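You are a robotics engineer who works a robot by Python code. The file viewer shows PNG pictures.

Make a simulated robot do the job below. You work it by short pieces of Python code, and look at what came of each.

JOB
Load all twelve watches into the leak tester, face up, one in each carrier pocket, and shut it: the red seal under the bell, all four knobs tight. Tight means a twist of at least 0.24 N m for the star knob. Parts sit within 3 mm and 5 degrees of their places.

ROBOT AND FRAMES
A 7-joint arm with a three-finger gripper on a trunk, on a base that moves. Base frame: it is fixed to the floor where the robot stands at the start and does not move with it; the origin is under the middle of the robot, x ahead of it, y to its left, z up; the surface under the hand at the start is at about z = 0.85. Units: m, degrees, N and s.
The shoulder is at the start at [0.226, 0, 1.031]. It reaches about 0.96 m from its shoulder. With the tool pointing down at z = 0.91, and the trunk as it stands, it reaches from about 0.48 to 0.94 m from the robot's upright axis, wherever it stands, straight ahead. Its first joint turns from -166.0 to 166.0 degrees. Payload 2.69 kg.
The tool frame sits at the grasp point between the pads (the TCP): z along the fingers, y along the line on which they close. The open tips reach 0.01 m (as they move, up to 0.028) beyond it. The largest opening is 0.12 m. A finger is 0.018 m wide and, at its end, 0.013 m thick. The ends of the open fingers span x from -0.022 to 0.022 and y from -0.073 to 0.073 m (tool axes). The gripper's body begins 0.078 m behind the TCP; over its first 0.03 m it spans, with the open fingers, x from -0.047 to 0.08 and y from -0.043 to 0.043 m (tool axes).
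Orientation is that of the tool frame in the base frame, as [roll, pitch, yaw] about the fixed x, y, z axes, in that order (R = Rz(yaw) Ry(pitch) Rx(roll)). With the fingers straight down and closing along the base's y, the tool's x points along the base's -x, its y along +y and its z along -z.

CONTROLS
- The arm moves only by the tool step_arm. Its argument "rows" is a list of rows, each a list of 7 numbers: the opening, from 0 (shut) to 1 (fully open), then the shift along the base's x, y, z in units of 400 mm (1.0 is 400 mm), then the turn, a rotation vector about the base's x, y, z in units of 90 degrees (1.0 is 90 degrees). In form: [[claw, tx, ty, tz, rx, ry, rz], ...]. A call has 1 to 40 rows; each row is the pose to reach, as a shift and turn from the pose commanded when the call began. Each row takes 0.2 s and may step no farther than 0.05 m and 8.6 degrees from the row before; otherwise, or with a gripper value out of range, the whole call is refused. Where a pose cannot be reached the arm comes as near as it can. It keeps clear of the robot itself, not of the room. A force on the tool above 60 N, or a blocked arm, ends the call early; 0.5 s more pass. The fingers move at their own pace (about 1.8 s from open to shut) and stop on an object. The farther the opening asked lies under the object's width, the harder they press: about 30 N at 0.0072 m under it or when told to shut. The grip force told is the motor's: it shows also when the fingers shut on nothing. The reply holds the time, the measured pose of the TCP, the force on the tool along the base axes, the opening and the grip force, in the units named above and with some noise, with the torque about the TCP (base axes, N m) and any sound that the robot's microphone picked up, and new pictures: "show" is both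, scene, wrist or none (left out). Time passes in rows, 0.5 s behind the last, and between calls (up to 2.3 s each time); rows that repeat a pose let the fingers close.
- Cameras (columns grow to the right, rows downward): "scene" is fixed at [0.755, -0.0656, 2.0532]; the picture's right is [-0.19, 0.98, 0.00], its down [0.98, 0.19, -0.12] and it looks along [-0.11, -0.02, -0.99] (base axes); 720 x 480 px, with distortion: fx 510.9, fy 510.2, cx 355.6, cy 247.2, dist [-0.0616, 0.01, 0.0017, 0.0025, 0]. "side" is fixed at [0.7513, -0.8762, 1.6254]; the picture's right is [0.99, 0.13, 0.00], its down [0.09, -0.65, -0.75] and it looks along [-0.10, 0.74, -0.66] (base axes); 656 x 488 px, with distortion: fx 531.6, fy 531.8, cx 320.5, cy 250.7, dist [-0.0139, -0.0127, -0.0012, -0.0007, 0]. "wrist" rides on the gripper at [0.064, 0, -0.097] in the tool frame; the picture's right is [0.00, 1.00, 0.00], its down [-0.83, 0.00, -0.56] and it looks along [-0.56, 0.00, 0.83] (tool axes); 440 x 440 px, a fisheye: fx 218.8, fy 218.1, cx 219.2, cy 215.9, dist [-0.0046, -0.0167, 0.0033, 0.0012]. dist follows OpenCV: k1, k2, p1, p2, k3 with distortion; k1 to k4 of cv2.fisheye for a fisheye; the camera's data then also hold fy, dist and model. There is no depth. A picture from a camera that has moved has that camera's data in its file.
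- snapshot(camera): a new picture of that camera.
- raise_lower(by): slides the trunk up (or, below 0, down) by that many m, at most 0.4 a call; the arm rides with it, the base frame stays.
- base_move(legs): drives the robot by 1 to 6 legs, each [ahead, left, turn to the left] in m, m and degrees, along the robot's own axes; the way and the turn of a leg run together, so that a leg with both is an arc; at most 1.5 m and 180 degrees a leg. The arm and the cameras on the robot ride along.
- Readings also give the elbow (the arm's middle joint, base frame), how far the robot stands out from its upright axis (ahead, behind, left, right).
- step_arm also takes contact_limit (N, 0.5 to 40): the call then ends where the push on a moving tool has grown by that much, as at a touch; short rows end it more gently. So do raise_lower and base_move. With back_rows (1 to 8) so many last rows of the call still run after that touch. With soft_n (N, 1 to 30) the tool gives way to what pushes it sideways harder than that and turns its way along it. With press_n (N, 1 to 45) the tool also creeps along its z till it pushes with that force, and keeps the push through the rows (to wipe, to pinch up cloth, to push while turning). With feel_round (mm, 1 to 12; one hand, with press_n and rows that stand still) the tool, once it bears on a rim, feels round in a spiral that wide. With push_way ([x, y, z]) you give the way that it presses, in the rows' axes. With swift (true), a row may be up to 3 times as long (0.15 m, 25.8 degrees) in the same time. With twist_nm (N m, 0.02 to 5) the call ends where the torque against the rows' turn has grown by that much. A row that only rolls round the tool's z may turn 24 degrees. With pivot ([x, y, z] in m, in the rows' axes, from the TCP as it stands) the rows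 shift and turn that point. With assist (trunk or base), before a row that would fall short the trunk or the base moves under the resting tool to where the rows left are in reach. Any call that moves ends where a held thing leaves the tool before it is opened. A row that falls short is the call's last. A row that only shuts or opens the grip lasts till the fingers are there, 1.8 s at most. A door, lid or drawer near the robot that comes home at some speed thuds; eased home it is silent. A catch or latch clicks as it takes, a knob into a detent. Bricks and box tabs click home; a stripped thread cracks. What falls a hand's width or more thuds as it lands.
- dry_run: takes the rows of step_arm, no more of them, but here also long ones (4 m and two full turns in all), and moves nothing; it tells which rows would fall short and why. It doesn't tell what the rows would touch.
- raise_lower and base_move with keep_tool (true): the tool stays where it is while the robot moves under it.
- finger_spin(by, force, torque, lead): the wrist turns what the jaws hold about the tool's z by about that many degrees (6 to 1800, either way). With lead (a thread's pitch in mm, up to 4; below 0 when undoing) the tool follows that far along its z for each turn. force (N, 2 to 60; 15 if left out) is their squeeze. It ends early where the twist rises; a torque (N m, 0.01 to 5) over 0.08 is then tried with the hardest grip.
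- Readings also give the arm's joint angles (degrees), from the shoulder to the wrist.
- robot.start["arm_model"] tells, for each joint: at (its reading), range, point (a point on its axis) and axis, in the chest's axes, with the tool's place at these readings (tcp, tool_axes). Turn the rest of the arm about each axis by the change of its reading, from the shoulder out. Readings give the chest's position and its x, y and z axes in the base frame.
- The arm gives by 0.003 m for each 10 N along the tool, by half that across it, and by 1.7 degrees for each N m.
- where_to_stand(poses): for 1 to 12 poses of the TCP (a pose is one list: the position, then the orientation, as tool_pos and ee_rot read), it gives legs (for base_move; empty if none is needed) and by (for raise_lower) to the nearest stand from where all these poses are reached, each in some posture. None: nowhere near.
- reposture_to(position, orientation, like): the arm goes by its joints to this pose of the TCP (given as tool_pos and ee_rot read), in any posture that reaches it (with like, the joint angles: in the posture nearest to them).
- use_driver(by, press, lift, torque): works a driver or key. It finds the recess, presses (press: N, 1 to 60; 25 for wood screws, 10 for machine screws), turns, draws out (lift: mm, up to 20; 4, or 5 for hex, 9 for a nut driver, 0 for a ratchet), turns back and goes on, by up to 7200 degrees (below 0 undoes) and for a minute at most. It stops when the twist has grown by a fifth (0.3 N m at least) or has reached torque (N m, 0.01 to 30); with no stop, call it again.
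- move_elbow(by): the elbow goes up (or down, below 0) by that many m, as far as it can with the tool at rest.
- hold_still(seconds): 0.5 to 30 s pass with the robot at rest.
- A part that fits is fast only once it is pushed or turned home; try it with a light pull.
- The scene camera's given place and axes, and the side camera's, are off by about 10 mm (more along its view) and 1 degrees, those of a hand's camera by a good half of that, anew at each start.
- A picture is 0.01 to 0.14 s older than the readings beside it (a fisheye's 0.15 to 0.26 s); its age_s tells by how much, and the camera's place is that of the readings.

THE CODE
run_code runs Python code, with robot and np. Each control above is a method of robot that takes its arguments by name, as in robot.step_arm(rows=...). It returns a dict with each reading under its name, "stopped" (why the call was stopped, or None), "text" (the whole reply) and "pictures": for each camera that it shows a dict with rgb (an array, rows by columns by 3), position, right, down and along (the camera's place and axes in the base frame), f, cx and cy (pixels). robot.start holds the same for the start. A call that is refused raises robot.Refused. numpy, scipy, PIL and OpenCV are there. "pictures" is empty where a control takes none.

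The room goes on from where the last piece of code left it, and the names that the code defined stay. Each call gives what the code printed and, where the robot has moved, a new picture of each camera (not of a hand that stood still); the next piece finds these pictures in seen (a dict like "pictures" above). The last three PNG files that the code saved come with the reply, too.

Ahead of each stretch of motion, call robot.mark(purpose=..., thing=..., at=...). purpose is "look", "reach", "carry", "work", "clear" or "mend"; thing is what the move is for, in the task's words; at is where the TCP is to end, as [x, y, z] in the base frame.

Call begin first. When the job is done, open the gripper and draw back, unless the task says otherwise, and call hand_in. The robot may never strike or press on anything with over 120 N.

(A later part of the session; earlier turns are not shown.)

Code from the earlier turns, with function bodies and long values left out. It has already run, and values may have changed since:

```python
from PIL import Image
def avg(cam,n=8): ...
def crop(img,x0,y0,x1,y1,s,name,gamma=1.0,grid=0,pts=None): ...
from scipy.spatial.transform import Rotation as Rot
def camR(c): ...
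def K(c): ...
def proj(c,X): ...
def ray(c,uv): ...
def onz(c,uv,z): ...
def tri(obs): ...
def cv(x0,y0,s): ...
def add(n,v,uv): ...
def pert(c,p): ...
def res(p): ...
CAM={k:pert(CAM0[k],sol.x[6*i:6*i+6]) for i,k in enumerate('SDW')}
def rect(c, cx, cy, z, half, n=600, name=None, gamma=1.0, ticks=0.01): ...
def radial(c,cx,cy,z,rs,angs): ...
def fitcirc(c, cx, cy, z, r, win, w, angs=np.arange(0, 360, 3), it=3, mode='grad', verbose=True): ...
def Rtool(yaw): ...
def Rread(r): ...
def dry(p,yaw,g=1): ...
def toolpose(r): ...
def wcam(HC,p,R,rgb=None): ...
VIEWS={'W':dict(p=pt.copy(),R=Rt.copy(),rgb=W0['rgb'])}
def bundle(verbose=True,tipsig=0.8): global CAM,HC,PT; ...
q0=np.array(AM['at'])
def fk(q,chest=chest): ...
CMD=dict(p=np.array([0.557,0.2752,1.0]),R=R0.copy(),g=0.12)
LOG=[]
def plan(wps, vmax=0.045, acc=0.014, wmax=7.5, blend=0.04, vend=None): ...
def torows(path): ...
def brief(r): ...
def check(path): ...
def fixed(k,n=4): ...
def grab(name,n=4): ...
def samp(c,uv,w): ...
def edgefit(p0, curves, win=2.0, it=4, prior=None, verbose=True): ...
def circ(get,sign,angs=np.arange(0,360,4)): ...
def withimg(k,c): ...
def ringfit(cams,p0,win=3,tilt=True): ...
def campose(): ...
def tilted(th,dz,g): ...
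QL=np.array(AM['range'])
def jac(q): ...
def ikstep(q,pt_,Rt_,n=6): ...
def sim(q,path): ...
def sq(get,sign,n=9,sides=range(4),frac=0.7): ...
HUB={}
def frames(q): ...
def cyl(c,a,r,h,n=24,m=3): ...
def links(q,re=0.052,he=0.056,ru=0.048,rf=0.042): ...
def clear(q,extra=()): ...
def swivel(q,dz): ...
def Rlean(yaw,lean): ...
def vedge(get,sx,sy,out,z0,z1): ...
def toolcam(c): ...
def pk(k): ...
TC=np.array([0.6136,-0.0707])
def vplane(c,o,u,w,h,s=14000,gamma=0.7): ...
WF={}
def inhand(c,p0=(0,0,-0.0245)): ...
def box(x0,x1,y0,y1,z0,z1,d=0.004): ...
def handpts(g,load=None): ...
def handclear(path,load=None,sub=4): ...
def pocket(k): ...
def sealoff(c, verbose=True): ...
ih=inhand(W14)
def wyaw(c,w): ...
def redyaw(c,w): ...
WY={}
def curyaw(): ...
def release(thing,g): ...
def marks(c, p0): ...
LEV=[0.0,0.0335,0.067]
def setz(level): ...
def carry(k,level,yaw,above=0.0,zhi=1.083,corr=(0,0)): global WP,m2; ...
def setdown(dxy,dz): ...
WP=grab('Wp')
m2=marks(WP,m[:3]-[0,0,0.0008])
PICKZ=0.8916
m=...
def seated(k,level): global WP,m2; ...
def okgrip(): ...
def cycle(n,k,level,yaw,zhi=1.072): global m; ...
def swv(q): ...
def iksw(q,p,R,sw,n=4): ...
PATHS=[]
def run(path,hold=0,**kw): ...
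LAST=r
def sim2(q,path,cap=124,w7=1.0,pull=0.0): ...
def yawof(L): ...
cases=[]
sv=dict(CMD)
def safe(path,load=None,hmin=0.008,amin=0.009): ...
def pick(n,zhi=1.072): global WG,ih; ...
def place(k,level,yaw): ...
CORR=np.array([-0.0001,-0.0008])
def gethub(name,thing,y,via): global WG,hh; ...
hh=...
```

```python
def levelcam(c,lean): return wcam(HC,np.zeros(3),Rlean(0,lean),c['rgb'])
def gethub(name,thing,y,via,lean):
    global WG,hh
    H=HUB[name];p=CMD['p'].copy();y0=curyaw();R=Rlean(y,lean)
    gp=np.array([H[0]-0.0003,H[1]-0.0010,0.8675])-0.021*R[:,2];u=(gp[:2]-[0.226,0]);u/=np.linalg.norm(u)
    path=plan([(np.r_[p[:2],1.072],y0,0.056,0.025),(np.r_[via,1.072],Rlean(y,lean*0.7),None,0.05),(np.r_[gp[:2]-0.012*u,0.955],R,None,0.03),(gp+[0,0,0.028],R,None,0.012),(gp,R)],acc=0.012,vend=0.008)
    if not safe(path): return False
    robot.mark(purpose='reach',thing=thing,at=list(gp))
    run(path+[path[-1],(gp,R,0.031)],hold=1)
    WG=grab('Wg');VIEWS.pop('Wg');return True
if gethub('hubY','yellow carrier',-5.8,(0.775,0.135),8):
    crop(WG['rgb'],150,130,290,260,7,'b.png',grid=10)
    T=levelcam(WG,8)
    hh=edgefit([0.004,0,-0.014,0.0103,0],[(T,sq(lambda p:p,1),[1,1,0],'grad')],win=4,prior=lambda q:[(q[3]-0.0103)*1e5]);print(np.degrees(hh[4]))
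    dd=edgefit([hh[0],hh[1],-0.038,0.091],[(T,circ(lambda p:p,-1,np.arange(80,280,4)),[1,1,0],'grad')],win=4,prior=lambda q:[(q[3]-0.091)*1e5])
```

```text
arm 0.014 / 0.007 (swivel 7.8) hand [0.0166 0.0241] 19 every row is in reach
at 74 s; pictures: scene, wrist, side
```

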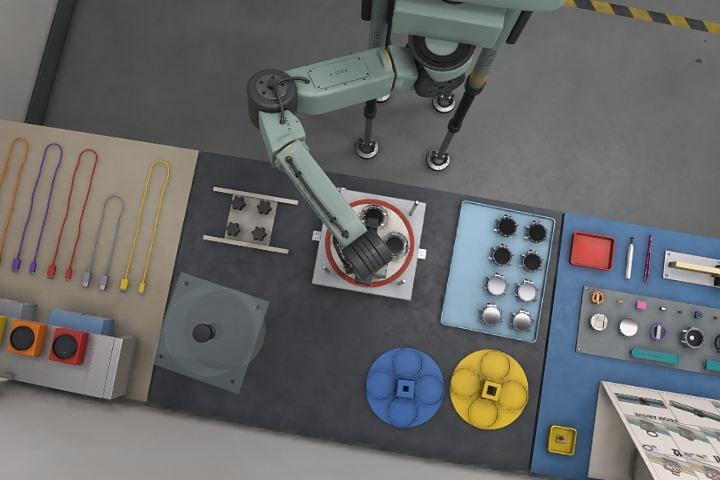

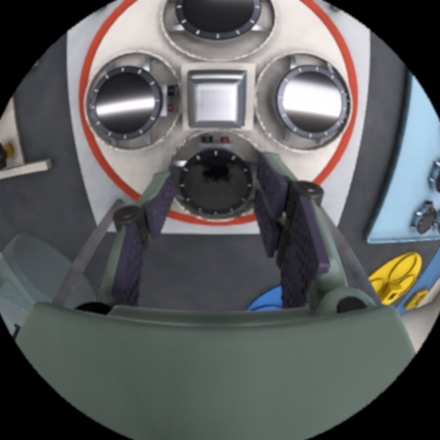

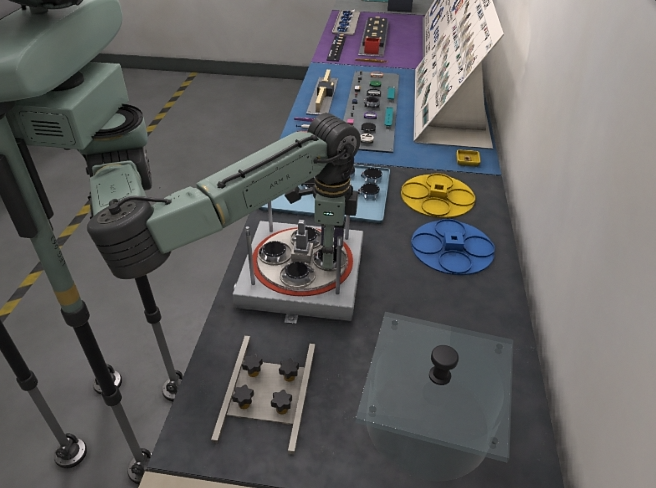

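```python
q=np.array(LAST['joint angles'])
for name,y in (('hubY',-5.8),('hubB',3.4)):
  for lean in (0,1.5,2,3,4,6,8):
    H=HUB[name];R=Rlean(y,lean);gp=np.array([H[0],H[1],0.8675])-0.021*R[:,2]
    q1=iksw(q,gp-[0.1,0.04,0],R,4,10);o=[]
    for sw in (0,4,10):
        q2=iksw(q1,gp,R,sw,12);o.append(round(float(clear(q2)),3))
    print(name,lean,'J4 %.0f'%q2[3],o)
```

```text
hubY 0 J4 11 [0.047, 0.047, 0.083]
hubY 1.5 J4 22 [0.017, 0.018, 0.022]
hubY 2 J4 25 [0.01, 0.012, 0.017]
hubY 3 J4 30 [0.001, 0.006, 0.015]
hubY 4 J4 33 [0.005, 0.01, 0.015]
hubY 6 J4 39 [-0.003, 0.001, 0.011]
hubY 8 J4 44 [0.008, 0.009, 0.016]
hubB 0 J4 33 [0.025, 0.027, 0.031]
hubB 1.5 J4 38 [0.035, 0.038, 0.041]
hubB 2 J4 40 [0.036, 0.04, 0.044]
hubB 3 J4 43 [0.031, 0.036, 0.044]
hubB 4 J4 45 [0.026, 0.03, 0.039]
hubB 6 J4 50 [0.015, 0.021, 0.034]
hubB 8 J4 54 [0.008, 0.017, 0.027]
at 74 s; pictures: none, as the robot has not moved
```

```python
def gethub(name,thing,y,via,lean):
    global WG,hh
    H=HUB[name];p=CMD['p'].copy();y0=curyaw();R=Rlean(y,lean)
    gp=np.array([H[0]-0.0003,H[1]-0.0010,0.8660])-0.021*R[:,2];u=(gp[:2]-[0.226,0]);u/=np.linalg.norm(u)
    path=plan([(np.r_[p[:2],1.072],y0,0.056,0.025),(np.r_[via,1.072],R,None,0.05),(np.r_[gp[:2]-0.018*u,0.955],R,None,0.03),(gp+np.r_[-0.004*u,0.028],R,None,0.012),(gp,R)],acc=0.012,vend=0.007)
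    Q=sim2(np.array(LAST['joint angles']),path,115,1);print(np.round(Q[:,3]),np.round([clear(k) for k in Q],3))
    if not safe(path,amin=0.015): return False
    robot.mark(purpose='reach',thing=thing,at=list(gp))
    run(path+[path[-1],(gp,R,0.031)],hold=1)
    WG=grab('Wg');VIEWS.pop('Wg');return True
LEAN=1.2
if gethub('hubY','yellow carrier',-5.8,(0.775,0.135),LEAN):
    crop(WG['rgb'],150,130,290,260,7,'b.png',grid=10)
    T=levelcam(WG,LEAN)
    hh=edgefit([0.002,0,-0.013,0.0103,0],[(T,sq(lambda p:p,1),[1,1,0],'grad')],win=4,prior=lambda q:[(q[3]-0.0103)*1e5]);print(np.degrees(hh[4]))
    dd=edgefit([hh[0],hh[1],-0.037,0.091],[(T,circ(lambda p:p,-1,np.arange(80,280,4)),[1,1,0],'grad')],win=4,prior=lambda q:[(q[3]-0.091)*1e5])
```

```text
[109. 108. 106. 102.  97.  93.  89.  84.  78.  72.  65.  58.  49.  38.  28.  23.  22.  22.  21.] [0.094 0.107 0.128 0.155 0.158 0.139 0.122 0.109 0.101 0.097 0.094 0.075 0.053 0.04  0.033 0.026 0.023 0.021 0.02 ]
arm 0.020 / 0.018 (swivel 6.7) hand [0.0169 0.0241] 19 every row is in reach
t=79.4 pos [0.8972, 0.2575, 0.8877] rot [179.9, 1.0, 174.4] F [1.8, 1.8, 2.6] T [0.01, 0.07, -0.02] gap 0.038 gf 29.1 elbow [0.5682, 0.0963, 1.0821] q [-10.2, 98.2, -93.6, 21.9, 95.8, -95.4, 37.7] chest [0.1254, -0.0008, 1.0303]  
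   | mean force: [0.08, 1.12, 1.55]
   | joints allow a turn about the tool's z of: [130.0, -210.0]
   pose [0.8963 0.2602 0.8889] minus cmd mm [-0.7  2.1  1.9] deg [0.1  0.14 0.07] rows 22
   swivel 5.1 clear 0.019
Wg pose [0.8963 0.2602 0.8889] minus read mm [-0.9   2.71  1.2 ] minus cmd mm [-0.67  2.13  1.9 ] rot-cmd [0.1  0.14 0.07]
[ 0.0017 -0.0003 -0.0137  0.0103  0.0045] n [32] mad px [0.09]
0.2591259603059574
[ 0.0022 -0.0003 -0.0357  0.091 ] n [50] mad px [0.14]
at 79 s; pictures: scene, wrist, side, b.png
```

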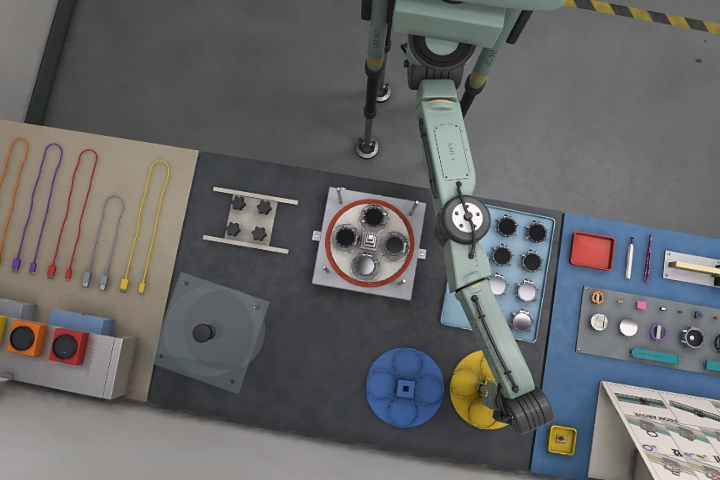

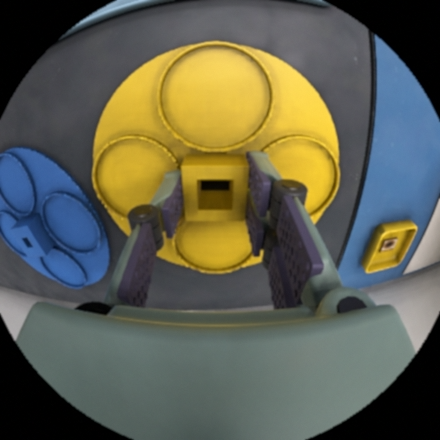

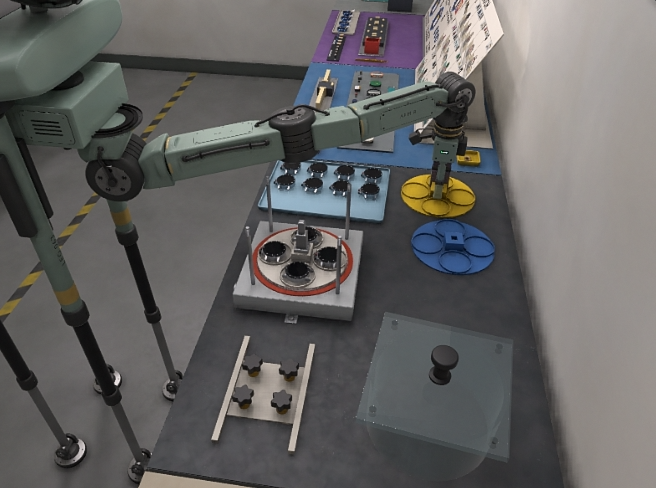

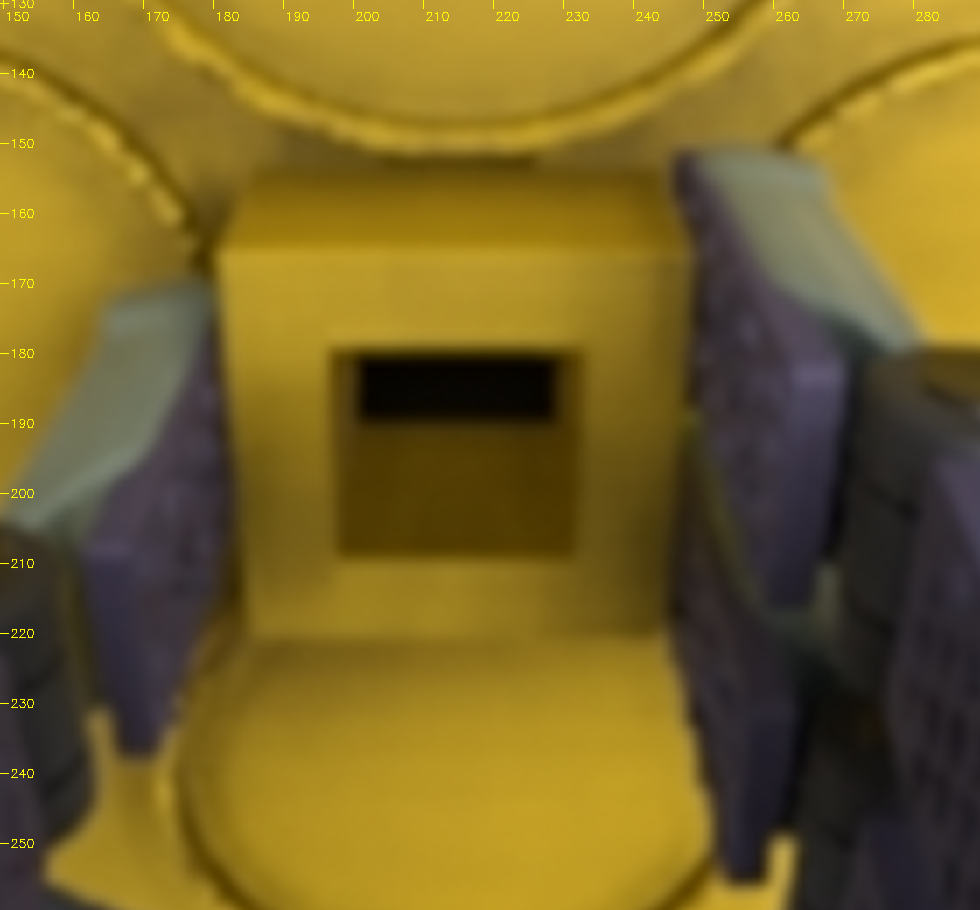

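```python
def verify(level,name='a.png'):
    S=fixed('S',8);D=fixed('D',8);zt=0.9120+LEV[level]
    for k in range(4):
        c=pocket(k)
        f=edgefit([c[0],c[1],zt,0.0233],[(S,circ(lambda p:p,1,np.arange(0,360,6)),[1,1,1],'grad'),(D,circ(lambda p:p,1,np.arange(0,360,6)),[1,1,1],'grad')],win=1.5,prior=lambda q:[(q[3]-0.0233)*3e3],verbose=False)
        print('pocket',k,'offset mm',np.round((f[:2]-c)*1000,1),'z mm',round((f[2]-zt)*1000,1))
    Image.fromarray(np.hstack([crop(S['rgb'],320,190,420,290,6,None),crop(D['rgb'],247,195,357,295,6,None)])).save(name)
verify(0)
def carryhub(thing,via,zhov,zend,lean,ideal):
    global WP
    p=CMD['p'].copy();u=(p[:2]-[0.226,0]);u/=np.linalg.norm(u);R=Rlean(0.1-np.degrees(hh[4])*0.5,lean);y0=curyaw()
    path=plan([(p+np.r_[-0.006*u,0.035],None,None,0.02),(np.r_[via,1.088],Rlean(y0*0.6,lean),None,0.03),(np.r_[ideal,1.088],R,None,0.018),(np.r_[ideal,zhov],R)],vmax=0.04,acc=0.009,vend=0.007)
    disc=cyl(np.array([-0.002,0,0.037]),np.array([0,0,1.]),0.092,0.004,120,2)
    Q=sim2(np.array(LAST['joint angles']),path,115,1);print(np.round(Q[:,3]),np.round([clear(k) for k in Q],3),handclear(path,disc))
    if not(check(path) and handclear(path,disc)[0]>0.012): return False
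    robot.mark(purpose='carry',thing=thing,at=[ideal[0],ideal[1],zend])
    run(path,hold=2);WP=grab('Wp');VIEWS.pop('Wp');return True
if carryhub('yellow carrier',(0.79,0.16),1.007,0.968,LEAN,np.array([0.6123,-0.0701])):
    so=sealoff(WP);print(so)
    crop(WP['rgb'],170,150,260,240,10,'b.png',grid=10,gamma=0.7)
```

```text
pocket 0 offset mm [-0.6 -0.7] z mm -1.1
pocket 1 offset mm [-0.9 -0.1] z mm -0.8
pocket 2 offset mm [-0.9 -0.3] z mm -1.1
pocket 3 offset mm [0.1 1. ] z mm -1.4
[ 22.  23.  28.  38.  47.  53.  57.  61.  67.  75.  82.  88.  94.  98. 102. 106. 110. 113. 114. 116. 116.] [0.019 0.021 0.024 0.031 0.044 0.061 0.08  0.1   0.102 0.099 0.103 0.11  0.121 0.135 0.154 0.174 0.168 0.152 0.139 0.132 0.129] [0.0151 0.0171]
21 every row is in reach
t=84.1 pos [0.6108, -0.0708, 1.0049] rot [179.7, 1.1, 180.0] F [0.0, 0.0, -2.6] T [0.05, -0.03, 0.0] gap 0.038 gf 29.6 elbow [0.3614, -0.3172, 1.1379] q [72.2, 105.1, -65.6, 116.2, 114.3, -103.2, 50.2] chest [0.1264, -0.0003, 1.0314]  
   | mean force: [-0.08, -0.13, -2.18]
   | joints allow a turn about the tool's z of: [60.0, -220.0]
   pose [ 0.6109 -0.0704  1.0062] minus cmd mm [-1.4 -0.3 -0.8] deg [0.14 0.12 0.05] rows 23
   swivel 0.7 clear 0.139
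Wp pose [ 0.6109 -0.0704  1.0062] minus read mm [0.06 0.44 1.33] minus cmd mm [-1.44 -0.26 -0.77] rot-cmd [0.14 0.12 0.05]
[ 0.6176 -0.0691  0.8928  0.1029] n [61] mad px [1.13]
[0.0041 0.0013 0.0013]
at 84 s; pictures: scene, wrist, side, a.png, b.png
```

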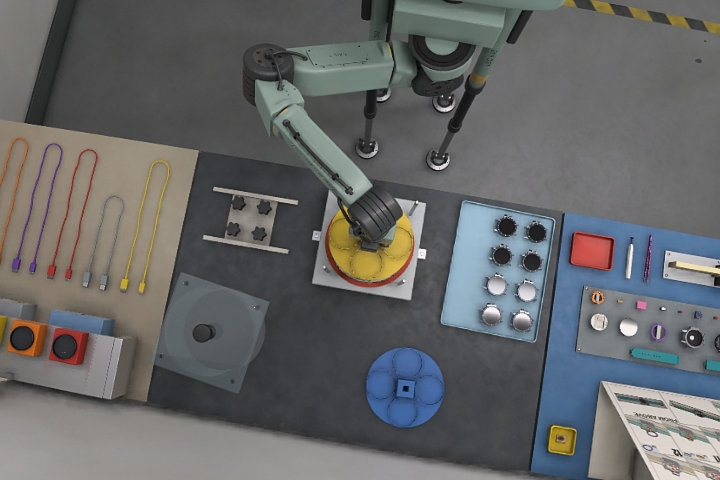

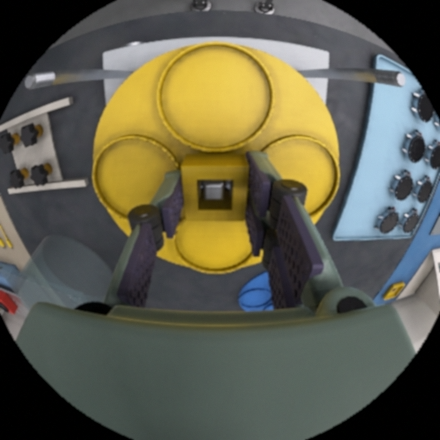

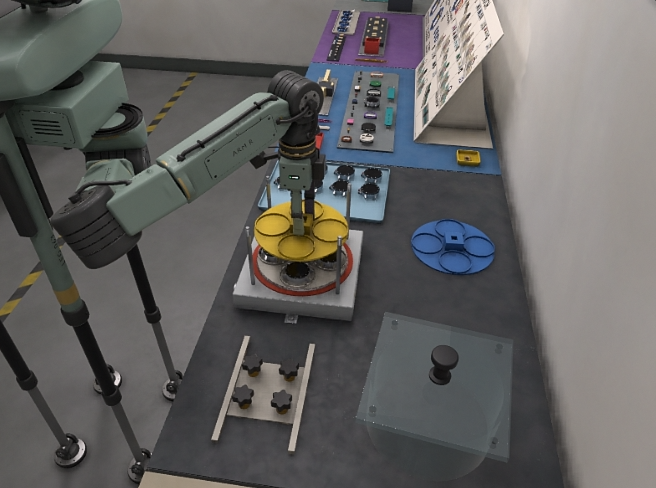

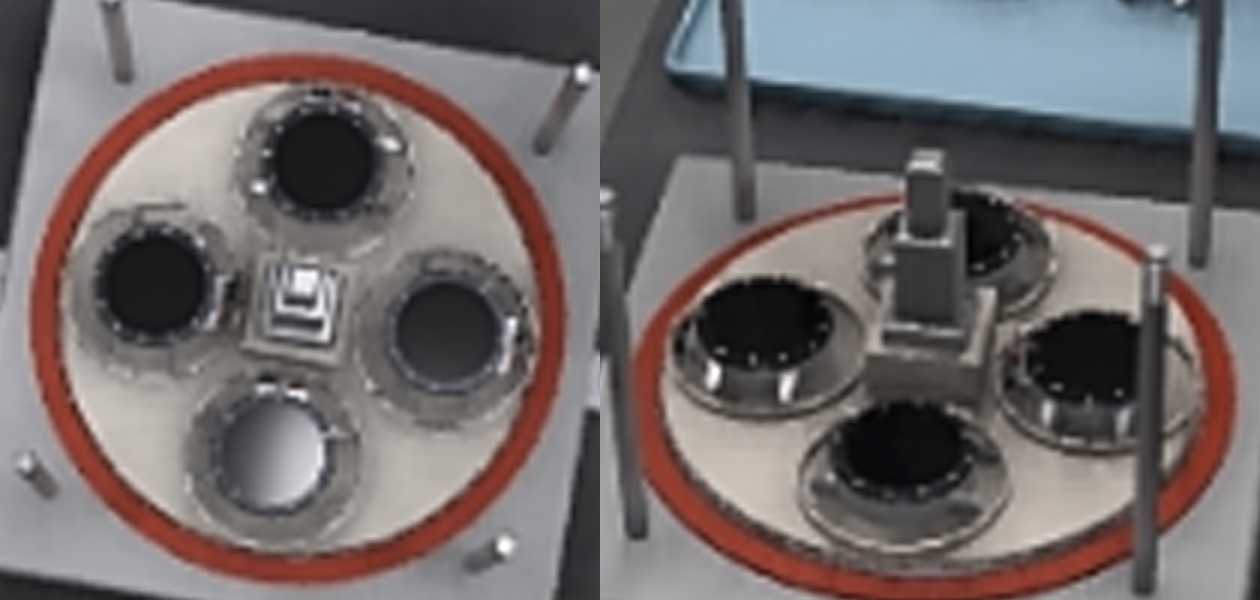

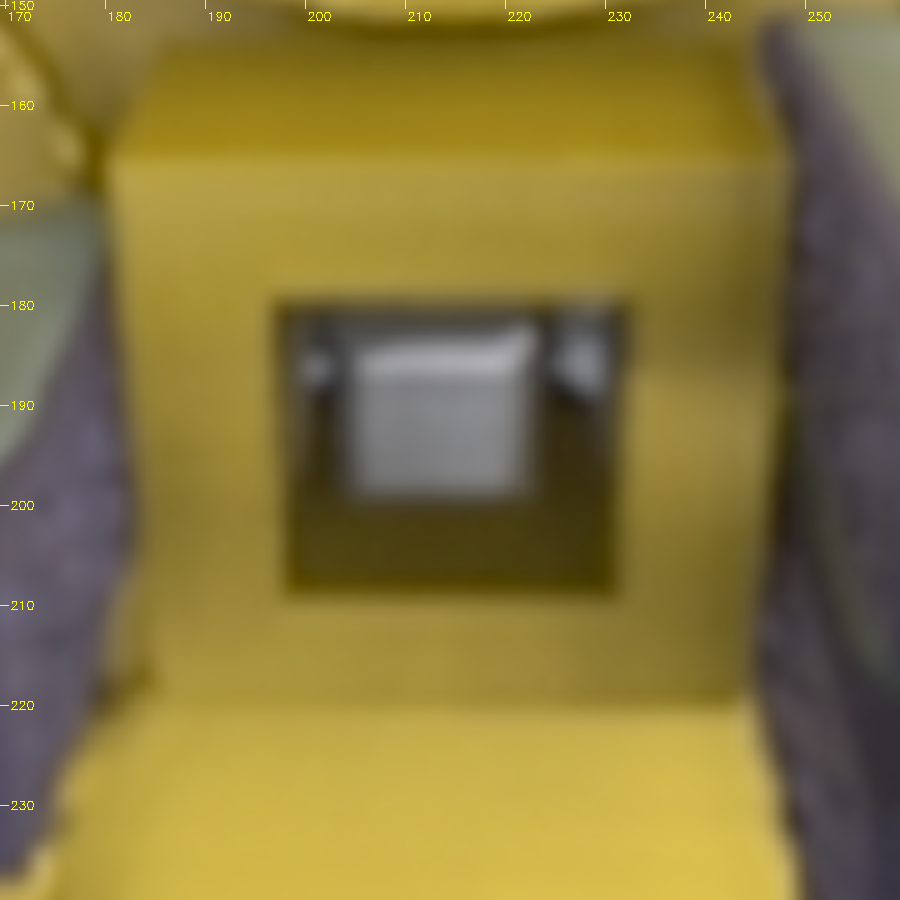

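```python
def discfit(w,z0):
    S=fixed('S',6);D=fixed('D',6)
    f=edgefit([TC[0],TC[1],z0,0.0910],[(S,circ(lambda p:p,-1,np.arange(-130,110,4)),w,'grad'),(D,circ(lambda p:p,-1,np.r_[15:62:3,115:170:3]),w,'grad')],win=2,prior=lambda q:[(q[3]-0.0910)*1e5])
    return f
wy=[0.3,1,-1.3]
H=HUB['hubY'];ref=edgefit([H[0],H[1],0.852,0.091],[(CAM['S'],circ(lambda p:p,-1,np.arange(-130,110,4)),wy,'grad'),(CAM['D'],circ(lambda p:p,-1,np.r_[15:62:3,115:170:3]),wy,'grad')],win=2,prior=lambda q:[(q[3]-0.0910)*1e5]);print('hub rel disc',H[:3]-ref[:3])
f=discfit(wy,0.970);print('disc - post mm',np.round((f[:2]-TC)*1000,1))
hw_=edgefit([0.6126,-0.0707,0.993,0.0103,0],[(WP,sq(lambda p:p,1),[1,1,-1.5],'grad')],win=3,prior=lambda q:[(q[3]-0.0103)*1e5])
pp=edgefit([0.6136,-0.0707,0.9875,0.0048,0],[(WP,sq(lambda p:p,-1,sides=[0,1,3],frac=0.6),[0,0,1],'grad')],win=2.5,prior=lambda q:[(q[2]-(hw_[2]-0.0055))*1e5])
print('hub - post mm',np.round((hw_[:2]-pp[:2])*1000,1),np.degrees(hw_[4]))
```

```text
[0.8978 0.2589 0.8531 0.091 ] n [60, 35] mad px [0.07, 0.06]
hub rel disc [-0.0001  0.0001  0.0217]
[ 0.6124 -0.0696  0.9692  0.091 ] n [59, 33] mad px [0.14, 0.13]
disc - post mm [-1.2  1.1]
[ 0.6131 -0.0706  0.9915  0.0103 -0.0045] n [36] mad px [0.08]
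[ 0.6138 -0.0713  0.986   0.0052 -0.0511] n [27] mad px [0.08]
hub - post mm [-0.7  0.8] -0.25724846797566786
at 84 s; pictures: none, as the robot has not moved
```

```python
def lowerhub(thing,dxy,zend,dyaw=0):
    p=CMD['p']+np.r_[dxy,0];R=Rot.from_euler('z',dyaw,degrees=True).as_matrix()@CMD['R'];g=CMD['g']
    zs=np.r_[p[2]-0.0015,p[2]-0.004,np.arange(p[2]-0.008,zend-0.003,-0.004),zend-0.006]
    robot.mark(purpose='carry',thing=thing,at=[p[0],p[1],zend])
    r=run([(np.r_[p[:2],z],R,g) for z in zs],contact_limit=7)
    if r['stopped']: CMD['p'][2]=0.5*(CMD['p'][2]+r['tool_pos'][2]+0.0017)-0.0004
    return r
r=lowerhub('yellow carrier',[0.0008,-0.0008],0.968,0.2)
WP=grab('Wp');VIEWS.pop('Wp');f=discfit(wy,0.931)
crop(WP['rgb'],150,130,290,310,6,'b.png',grid=10)
```

```text
t=87.2 pos [0.6117, -0.0714, 0.967] rot [179.7, 1.1, 180.0] F [1.6, 0.2, 0.3] T [0.01, 0.03, -0.01] gap 0.038 gf 29.7 elbow [0.36, -0.3237, 1.1188] q [72.9, 102.4, -69.6, 119.5, 110.4, -100.2, 50.7] chest [0.1263, -0.0003, 1.0317] STOP stopped in row 12: the force on the tool changed by as much as was asked; the commanded pose now lies on the row's line, as far along as the tool got
   | joints allow a turn about the tool's z of: [90.0, -220.0]
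   | stopped in row 12: the force on the tool changed by as much as was asked; the commanded pose now lies on the row's line, as far along as the tool got
   pose [ 0.6119 -0.0704  0.9679] minus cmd mm [-1.2  0.5 -0.1] deg [ 0.16  0.05 -0.17] rows 12
   swivel 0.9 clear 0.109
Wp pose [ 0.6119 -0.0704  0.9679] minus read mm [0.18 0.96 0.92] minus cmd mm [-1.22  0.46 -0.03] rot-cmd [ 0.16  0.05 -0.17]
[ 0.6132 -0.0703  0.9304  0.091 ] n [60, 34] mad px [0.13, 0.13]
at 87 s; pictures: scene, wrist, side, b.png
```

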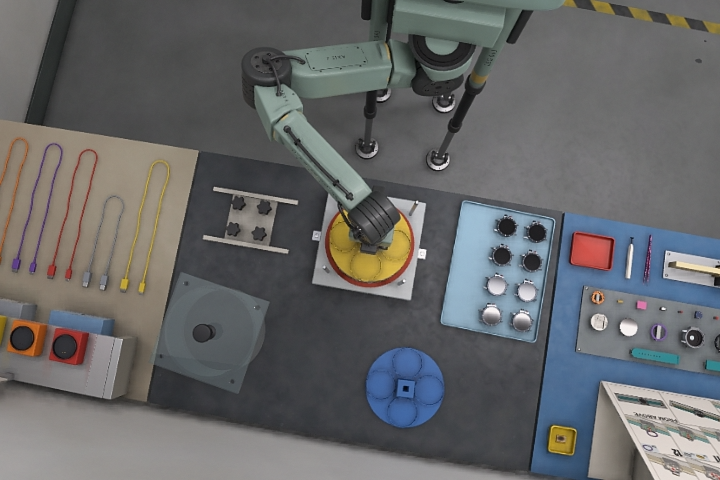

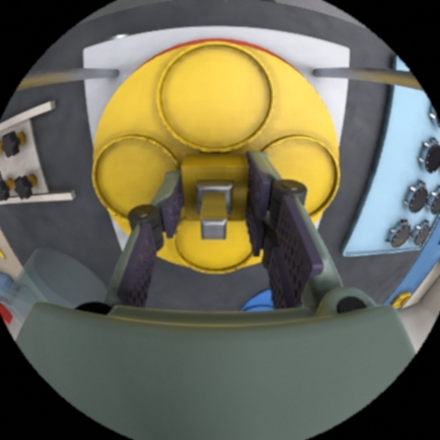

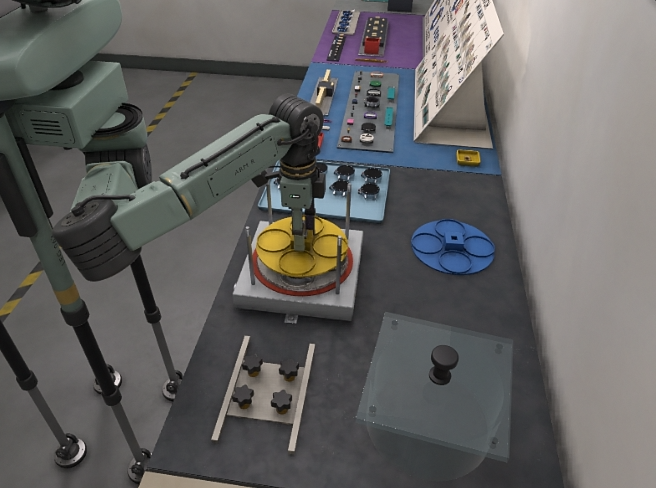

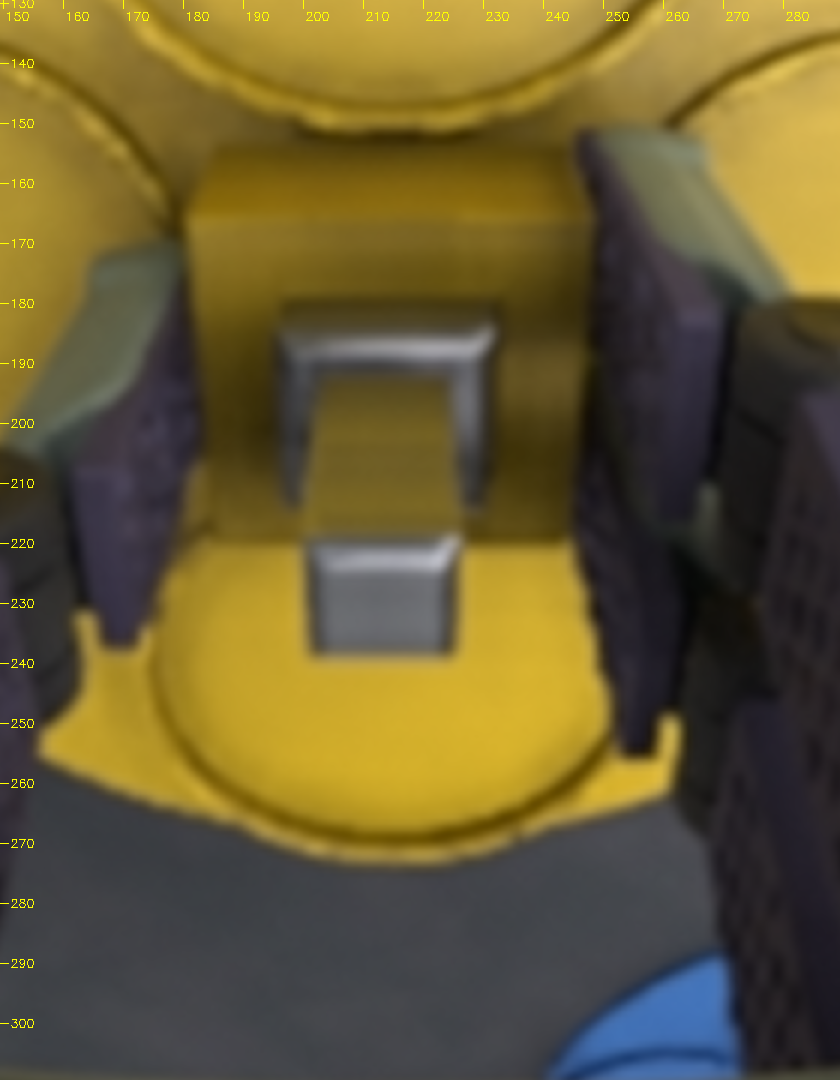

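```python
LEVEL=1
DW={1:[0,1,-1],2:[-1,0,1]}
def sealoff(c,verbose=False):
    z=0.8969+LEV[LEVEL]+0.0012
    s=edgefit([TC[0],TC[1],z,0.0910],[(c,circ(lambda p:p,-1,np.arange(0,360,3)),DW[LEVEL],'grad')],win=4,prior=lambda q:[(q[3]-0.0910)*1e5],verbose=verbose)
    return s[:3]-[TC[0],TC[1],z]
CORR=np.array([0.0004,-0.0005])
def cycle(n,k,level,yaw):
    global m
    if not pick(n): print('no pick');return False
    m=marks(WG,ih)
    if not okgrip(): print('grip?');return False
    return place(k,level,yaw)
release('yellow carrier',0.054)
print(cycle('w01',2,1,0))
```

```text
t=88.0 pos [0.6117, -0.0714, 0.9669] rot [179.7, 1.1, 180.0] F [-0.2, -0.8, -0.6] T [-0.01, 0.0, -0.01] gap 0.0536 gf 0.0 elbow [0.3618, -0.3244, 1.1199] q [72.9, 102.4, -69.6, 119.5, 110.4, -100.2, 50.7] chest [0.1263, -0.0003, 1.0317]  
   | mean force: [0.09, -0.22, 0.38]
   | joints allow a turn about the tool's z of: [90.0, -220.0]
   pose [ 0.6118 -0.0704  0.9679] minus cmd mm [-1.3  0.5 -0.1] deg [ 0.17  0.08 -0.17] rows 1
   swivel 0.9 clear 0.109
arm 0.068 / 0.009 (swivel 15.3) hand [0.0335 0.017 ] 17 every row is in reach
t=92.9 pos [0.5175, 0.2421, 0.89] rot [-179.9, 0.1, 176.8] F [0.1, 0.1, 3.1] T [0.05, -0.01, -0.02] gap 0.0462 gf 17.3 elbow [0.5502, -0.1178, 1.1365] q [25.8, 106.2, -82.3, 126.1, 107.5, -86.6, 104.1] chest [0.1255, 0.0002, 1.0324]  
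   | joints allow a turn about the tool's z of: [70.0, -280.0]
   pose [0.5172 0.2419 0.8934] minus cmd mm [-0.7  0.2  1.8] deg [-0.14 -0.16 -0.14] rows 20
   swivel 11.3 clear 0.048
Wgw01 pose [0.5172 0.2419 0.8934] minus read mm [-0.29 -0.17  3.38] minus cmd mm [-0.7   0.16  1.78] rot-cmd [-0.14 -0.16 -0.14]
[ 0.0005 -0.0001 -0.0239  0.0233] n [52] mad px [0.2]
marks: centre mm [  0.9   0.1 -23.3] yaw,tilt deg [-0.   1.8 -0.5] mad 0.1
arm 0.051 / 0.121 (swivel -8.3) hand [0.0146 0.0119] 17 every row is in reach
t=96.6 pos [0.5567, -0.0719, 0.9695] rot [180.0, 0.1, 179.7] F [0.9, 0.6, 0.6] T [0.02, -0.02, 0.01] gap 0.0462 gf 17.4 elbow [0.3228, -0.3374, 1.1259] q [79.7, 103.3, -66.2, 127.8, 115.4, -99.6, 53.4] chest [0.1262, -0.0006, 1.0312]  
   | joints allow a turn about the tool's z of: [50.0, -230.0]
   pose [ 0.5574 -0.0721  0.9706] minus cmd mm [ 0.3 -0.8  0.4] deg [ 0.11 -0.1  -0.32] rows 18
   swivel 2.2 clear 0.121
Wp pose [ 0.5574 -0.0721  0.9706] minus read mm [ 0.67 -0.18  1.12] minus cmd mm [ 0.27 -0.8   0.4 ] rot-cmd [ 0.11 -0.1  -0.32]
marks: centre mm [  1.    0.1 -23.9] yaw,tilt deg [-0.   0.5 -0.9] mad 0.06
seal off mm [ 0.8 -0.6 -2.4] watch-pocket mm [ 0.1 -0.6] top z 0.9492
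t=97.2 pos [0.5567, -0.0719, 0.9693] rot [179.9, 0.0, -179.7] F [-0.4, -0.1, 1.1] T [-0.03, -0.04, 0.01] gap 0.0547 gf 0.0 elbow [0.3228, -0.3374, 1.1259] q [79.6, 103.2, -66.1, 127.8, 115.4, -99.7, 53.0] chest [0.1263, -0.0006, 1.0312]  
   | mean force: [0.38, -0.31, 0.34]
   | joints allow a turn about the tool's z of: [50.0, -230.0]
   pose [ 0.5569 -0.0716  0.9711] minus cmd mm [-0.2 -0.3  0.9] deg [ 0.09 -0.18  0.18] rows 1
   swivel 2.0 clear 0.121
Wp pose [ 0.5569 -0.0716  0.9711] minus read mm [0.19 0.35 1.81] minus cmd mm [-0.21 -0.26  0.88] rot-cmd [ 0.09 -0.18  0.18]
marks: centre mm [  0.6   0.2 -24.5] yaw,tilt deg [-0.1  2.2 -0.3] mad 0.07
watch-pocket mm [ 0.4 -0.9] top z 0.9454 (seat 0.9467) true tool - cmd mm [ 0.2 -0.5 -0.3]
True
at 97 s; pictures: scene, wrist, side, b.png
```

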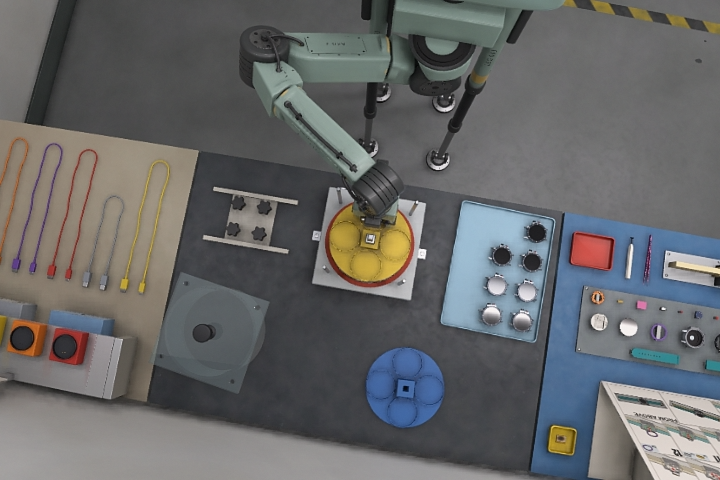

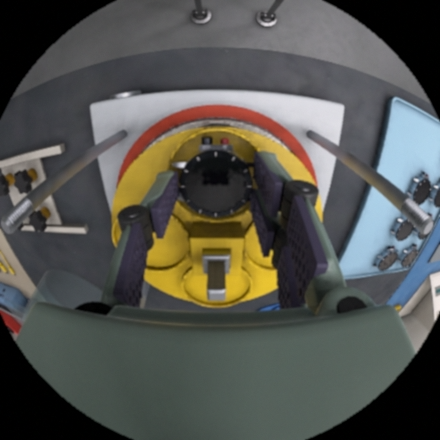

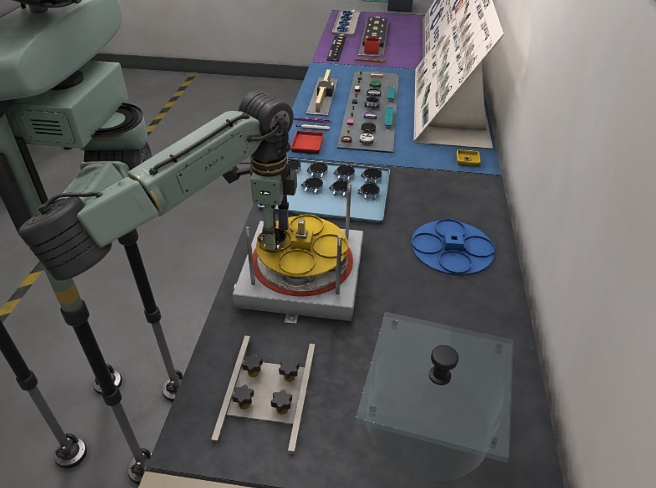

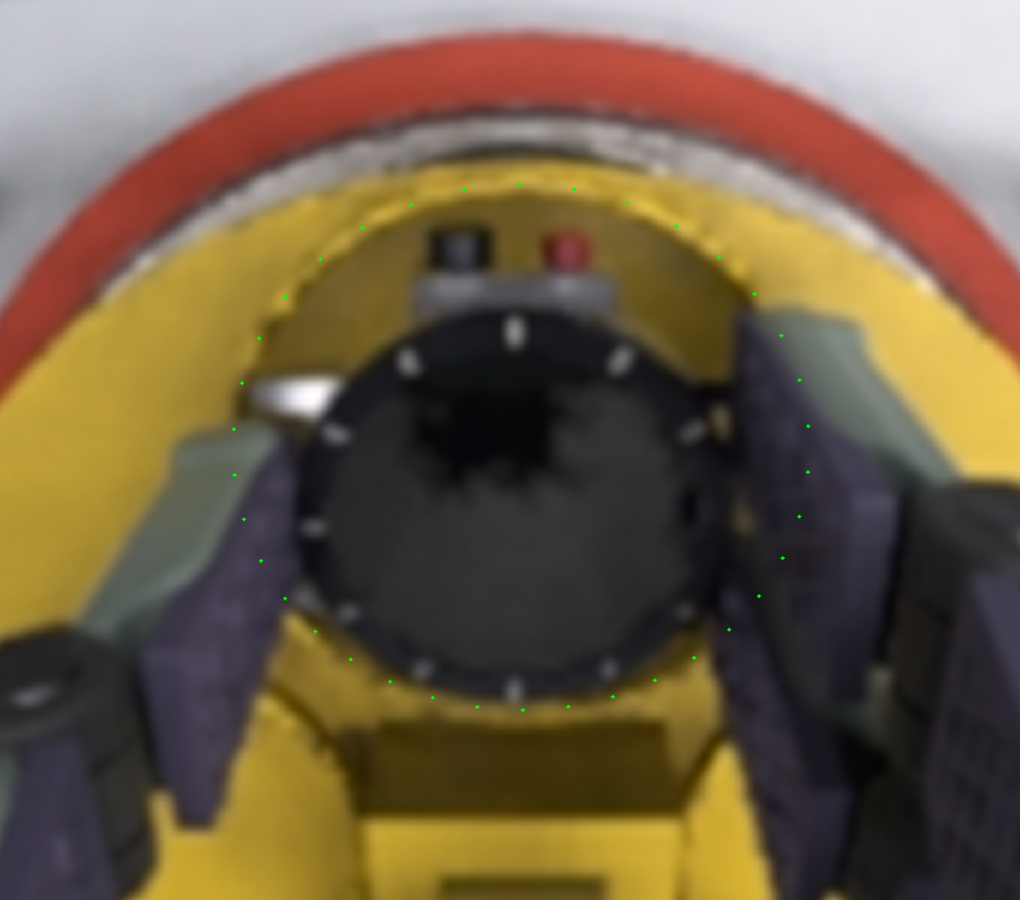

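```python
safe.__defaults__=(None,0.008,0.006)
print(cycle('w11',0,1,0))
```

```text
arm 0.058 / 0.008 (swivel 13.6) hand [0.016  0.0294] 17 every row is in reach
t=101.8 pos [0.587, 0.2386, 0.8917] rot [179.9, 0.1, 170.4] F [-0.1, -0.5, -0.2] T [0.02, 0.01, 0.0] gap 0.0465 gf 17.6 elbow [0.5523, -0.1253, 1.1315] q [26.3, 106.1, -85.2, 115.7, 106.5, -87.2, 99.2] chest [0.1263, -0.0006, 1.0307]  
   | mean force: [0.3, -0.34, 0.16]
   | joints allow a turn about the tool's z of: [80.0, -270.0]
   pose [0.5864 0.2397 0.8926] minus cmd mm [-2.1  0.1  1. ] deg [-0.07 -0.12 -0.25] rows 20
   swivel 11.3 clear 0.047
Wgw11 pose [0.5864 0.2397 0.8926] minus read mm [-0.63  1.1   0.94] minus cmd mm [-2.09  0.08  1.04] rot-cmd [-0.07 -0.12 -0.25]
[ 0.0012  0.0001 -0.0249  0.0233] n [52] mad px [0.11]
marks: centre mm [  1.4   0.1 -23.9] yaw,tilt deg [0.2 0.6 0. ] mad 0.07
arm 0.049 / 0.110 (swivel -6.0) hand [0.0183 0.0105] 17 every row is in reach
t=105.6 pos [0.6686, -0.074, 0.9702] rot [-179.9, 0.0, 179.9] F [-0.1, -0.6, 0.8] T [0.02, 0.0, -0.01] gap 0.0465 gf 17.8 elbow [0.3957, -0.3024, 1.1376] q [66.2, 105.9, -75.0, 107.9, 109.9, -98.9, 45.5] chest [0.1262, -0.0006, 1.0312]  
   | joints allow a turn about the tool's z of: [110.0, -220.0]
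   pose [ 0.6684 -0.0736  0.9718] minus cmd mm [-0.3 -2.3  0.9] deg [-0.08  0.02 -0.23] rows 18
   swivel 4.6 clear 0.116
Wp pose [ 0.6684 -0.0736  0.9718] minus read mm [-0.23  0.41  1.58] minus cmd mm [-0.28 -2.33  0.93] rot-cmd [-0.08  0.02 -0.23]
marks: centre mm [  1.4   0.  -24.1] yaw,tilt deg [ 0.1 -0.1 -0.1] mad 0.04
seal off mm [ 0.8 -1.7 -2.3] watch-pocket mm [-0.6 -1.2] top z 0.9500
t=106.1 pos [0.6675, -0.0719, 0.9706] rot [-179.9, 0.1, 179.9] F [0.4, 0.1, 0.6] T [-0.01, 0.0, -0.01] gap 0.0546 gf 0.0 elbow [0.3957, -0.3024, 1.1376] q [66.2, 105.9, -75.0, 108.0, 109.9, -98.8, 45.6] chest [0.1263, -0.0006, 1.0312]  
   | mean force: [-0.08, -0.02, 0.26]
   | joints allow a turn about the tool's z of: [110.0, -220.0]
   pose [ 0.6677 -0.0708  0.9713] minus cmd mm [-1.   0.4  0.4] deg [-0.15  0.   -0.25] rows 1
   swivel 4.6 clear 0.116
Wp pose [ 0.6677 -0.0708  0.9713] minus read mm [0.2  1.08 0.69] minus cmd mm [-0.95  0.44  0.44] rot-cmd [-0.15  0.   -0.25]
marks: centre mm [  1.5  -0.4 -24.3] yaw,tilt deg [ 0.4 -0.4  0.6] mad 0.07
watch-pocket mm [-0.5 -1.1] top z 0.9477 (seat 0.9467) true tool - cmd mm [-1.  -0.1  1.2]
True
at 106 s; pictures: scene, wrist, side, b.png
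```

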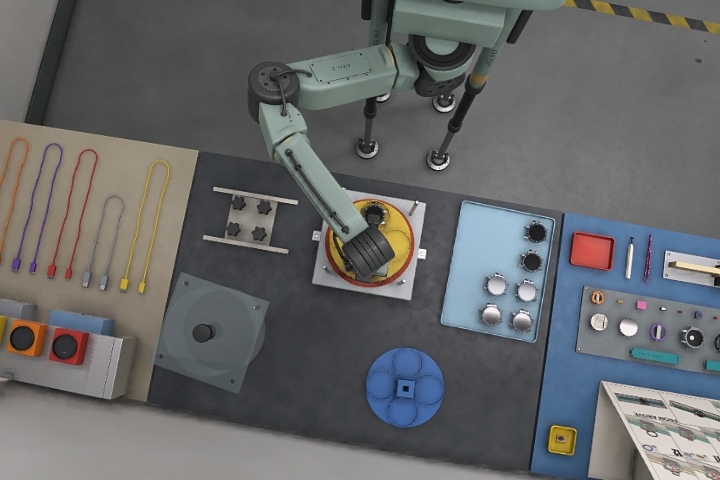

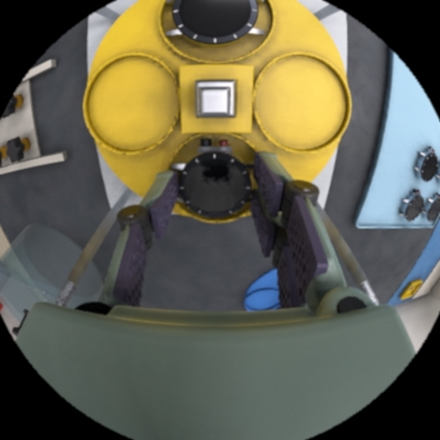

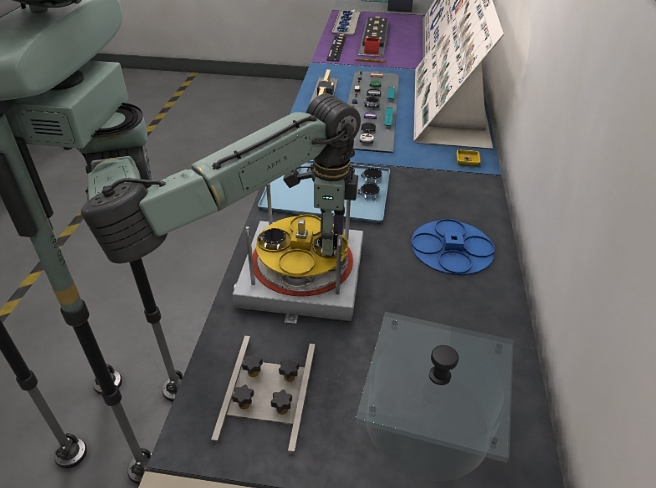

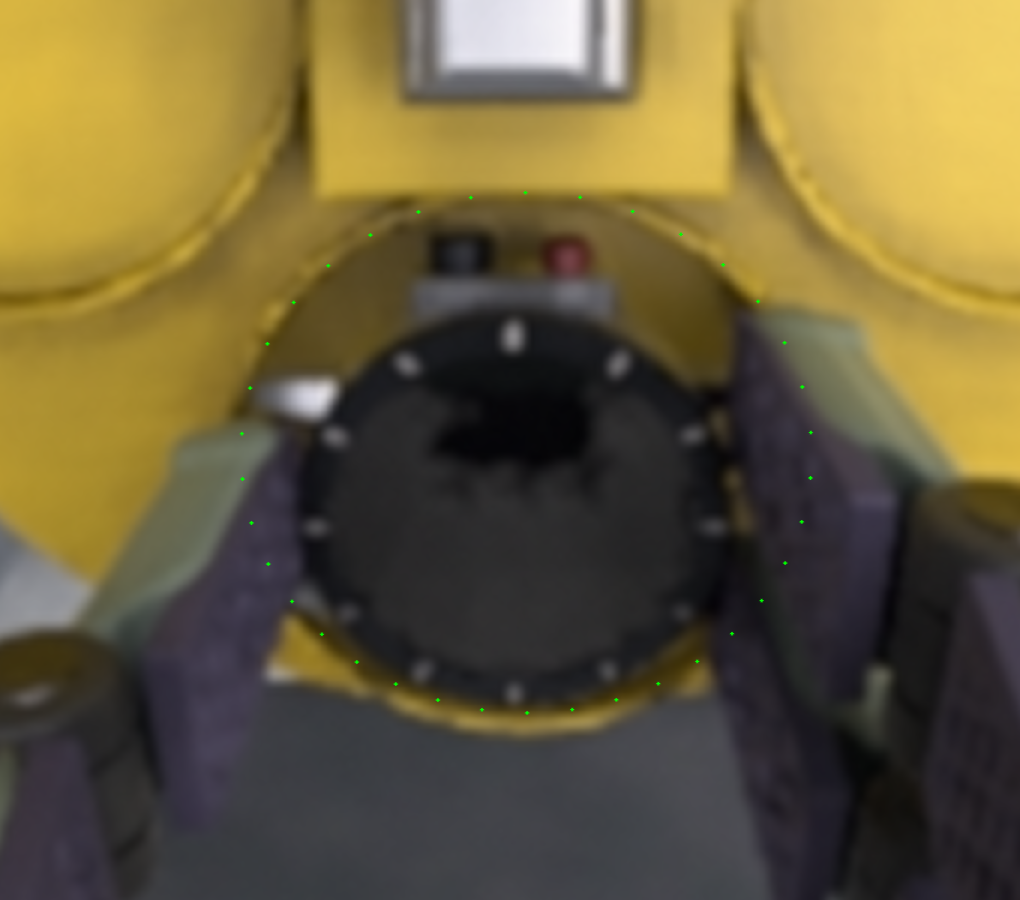

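```python
CORR=np.array([0.0004,-0.0009])
ok=cycle('w21',1,1,-90);print(ok)
if ok: print(cycle('w02',3,1,-90))
```

```text
arm 0.050 / 0.013 (swivel 12.3) hand [0.016  0.0286] 16 every row is in reach
t=110.5 pos [0.6594, 0.2366, 0.8903] rot [180.0, -0.1, 170.7] F [0.2, -0.7, 2.6] T [0.03, -0.01, 0.01] gap 0.0466 gf 17.0 elbow [0.5589, -0.1102, 1.1269] q [24.1, 105.1, -88.1, 103.0, 105.2, -88.5, 88.2] chest [0.1262, -0.0007, 1.0313]  
   | mean force: [0.05, -0.64, 1.98]
   | joints allow a turn about the tool's z of: [90.0, -260.0]
   pose [0.6602 0.2373 0.8917] minus cmd mm [ 0.8 -0.2  0.1] deg [ 0.03  0.04 -0.23] rows 19
   swivel 10.8 clear 0.043
Wgw21 pose [0.6602 0.2373 0.8917] minus read mm [0.77 0.74 1.35] minus cmd mm [ 0.8  -0.21  0.05] rot-cmd [ 0.03  0.04 -0.23]
[-0.0006 -0.0002 -0.0232  0.0233] n [52] mad px [0.2]
marks: centre mm [ -0.4   0.2 -22.4] yaw,tilt deg [ 0.1  0.3 -1.8] mad 0.06
arm 0.046 / 0.103 (swivel 6.7) hand [0.0317 0.0101] 19 every row is in reach
t=114.7 pos [0.6131, -0.0185, 0.9702] rot [-180.0, 0.0, 90.1] F [0.6, -1.4, 3.8] T [-0.04, -0.06, -0.02] gap 0.0466 gf 17.3 elbow [0.3921, -0.2955, 1.1554] q [66.8, 108.4, -72.4, 119.2, 114.6, -95.6, 146.4] chest [0.1261, -0.0006, 1.0311]  
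   | joints allow a turn about the tool's z of: [30.0, -320.0]
   pose [ 0.6133 -0.0192  0.972 ] minus cmd mm [-0.5 -3.2  2.7] deg [-0.13  0.07 -0.03] rows 20
   swivel 8.0 clear 0.119
Wp pose [ 0.6133 -0.0192  0.972 ] minus read mm [ 0.25 -0.72  1.85] minus cmd mm [-0.49 -3.24  2.74] rot-cmd [-0.13  0.07 -0.03]
marks: centre mm [ -0.4   0.2 -22.5] yaw,tilt deg [ 0.1 -0.1 -1.7] mad 0.07
seal off mm [-1.1 -2.4  2.9] watch-pocket mm [ 1.  -1.8] top z 0.9467
check seat
False
at 115 s; pictures: scene, wrist, side, b.png
```

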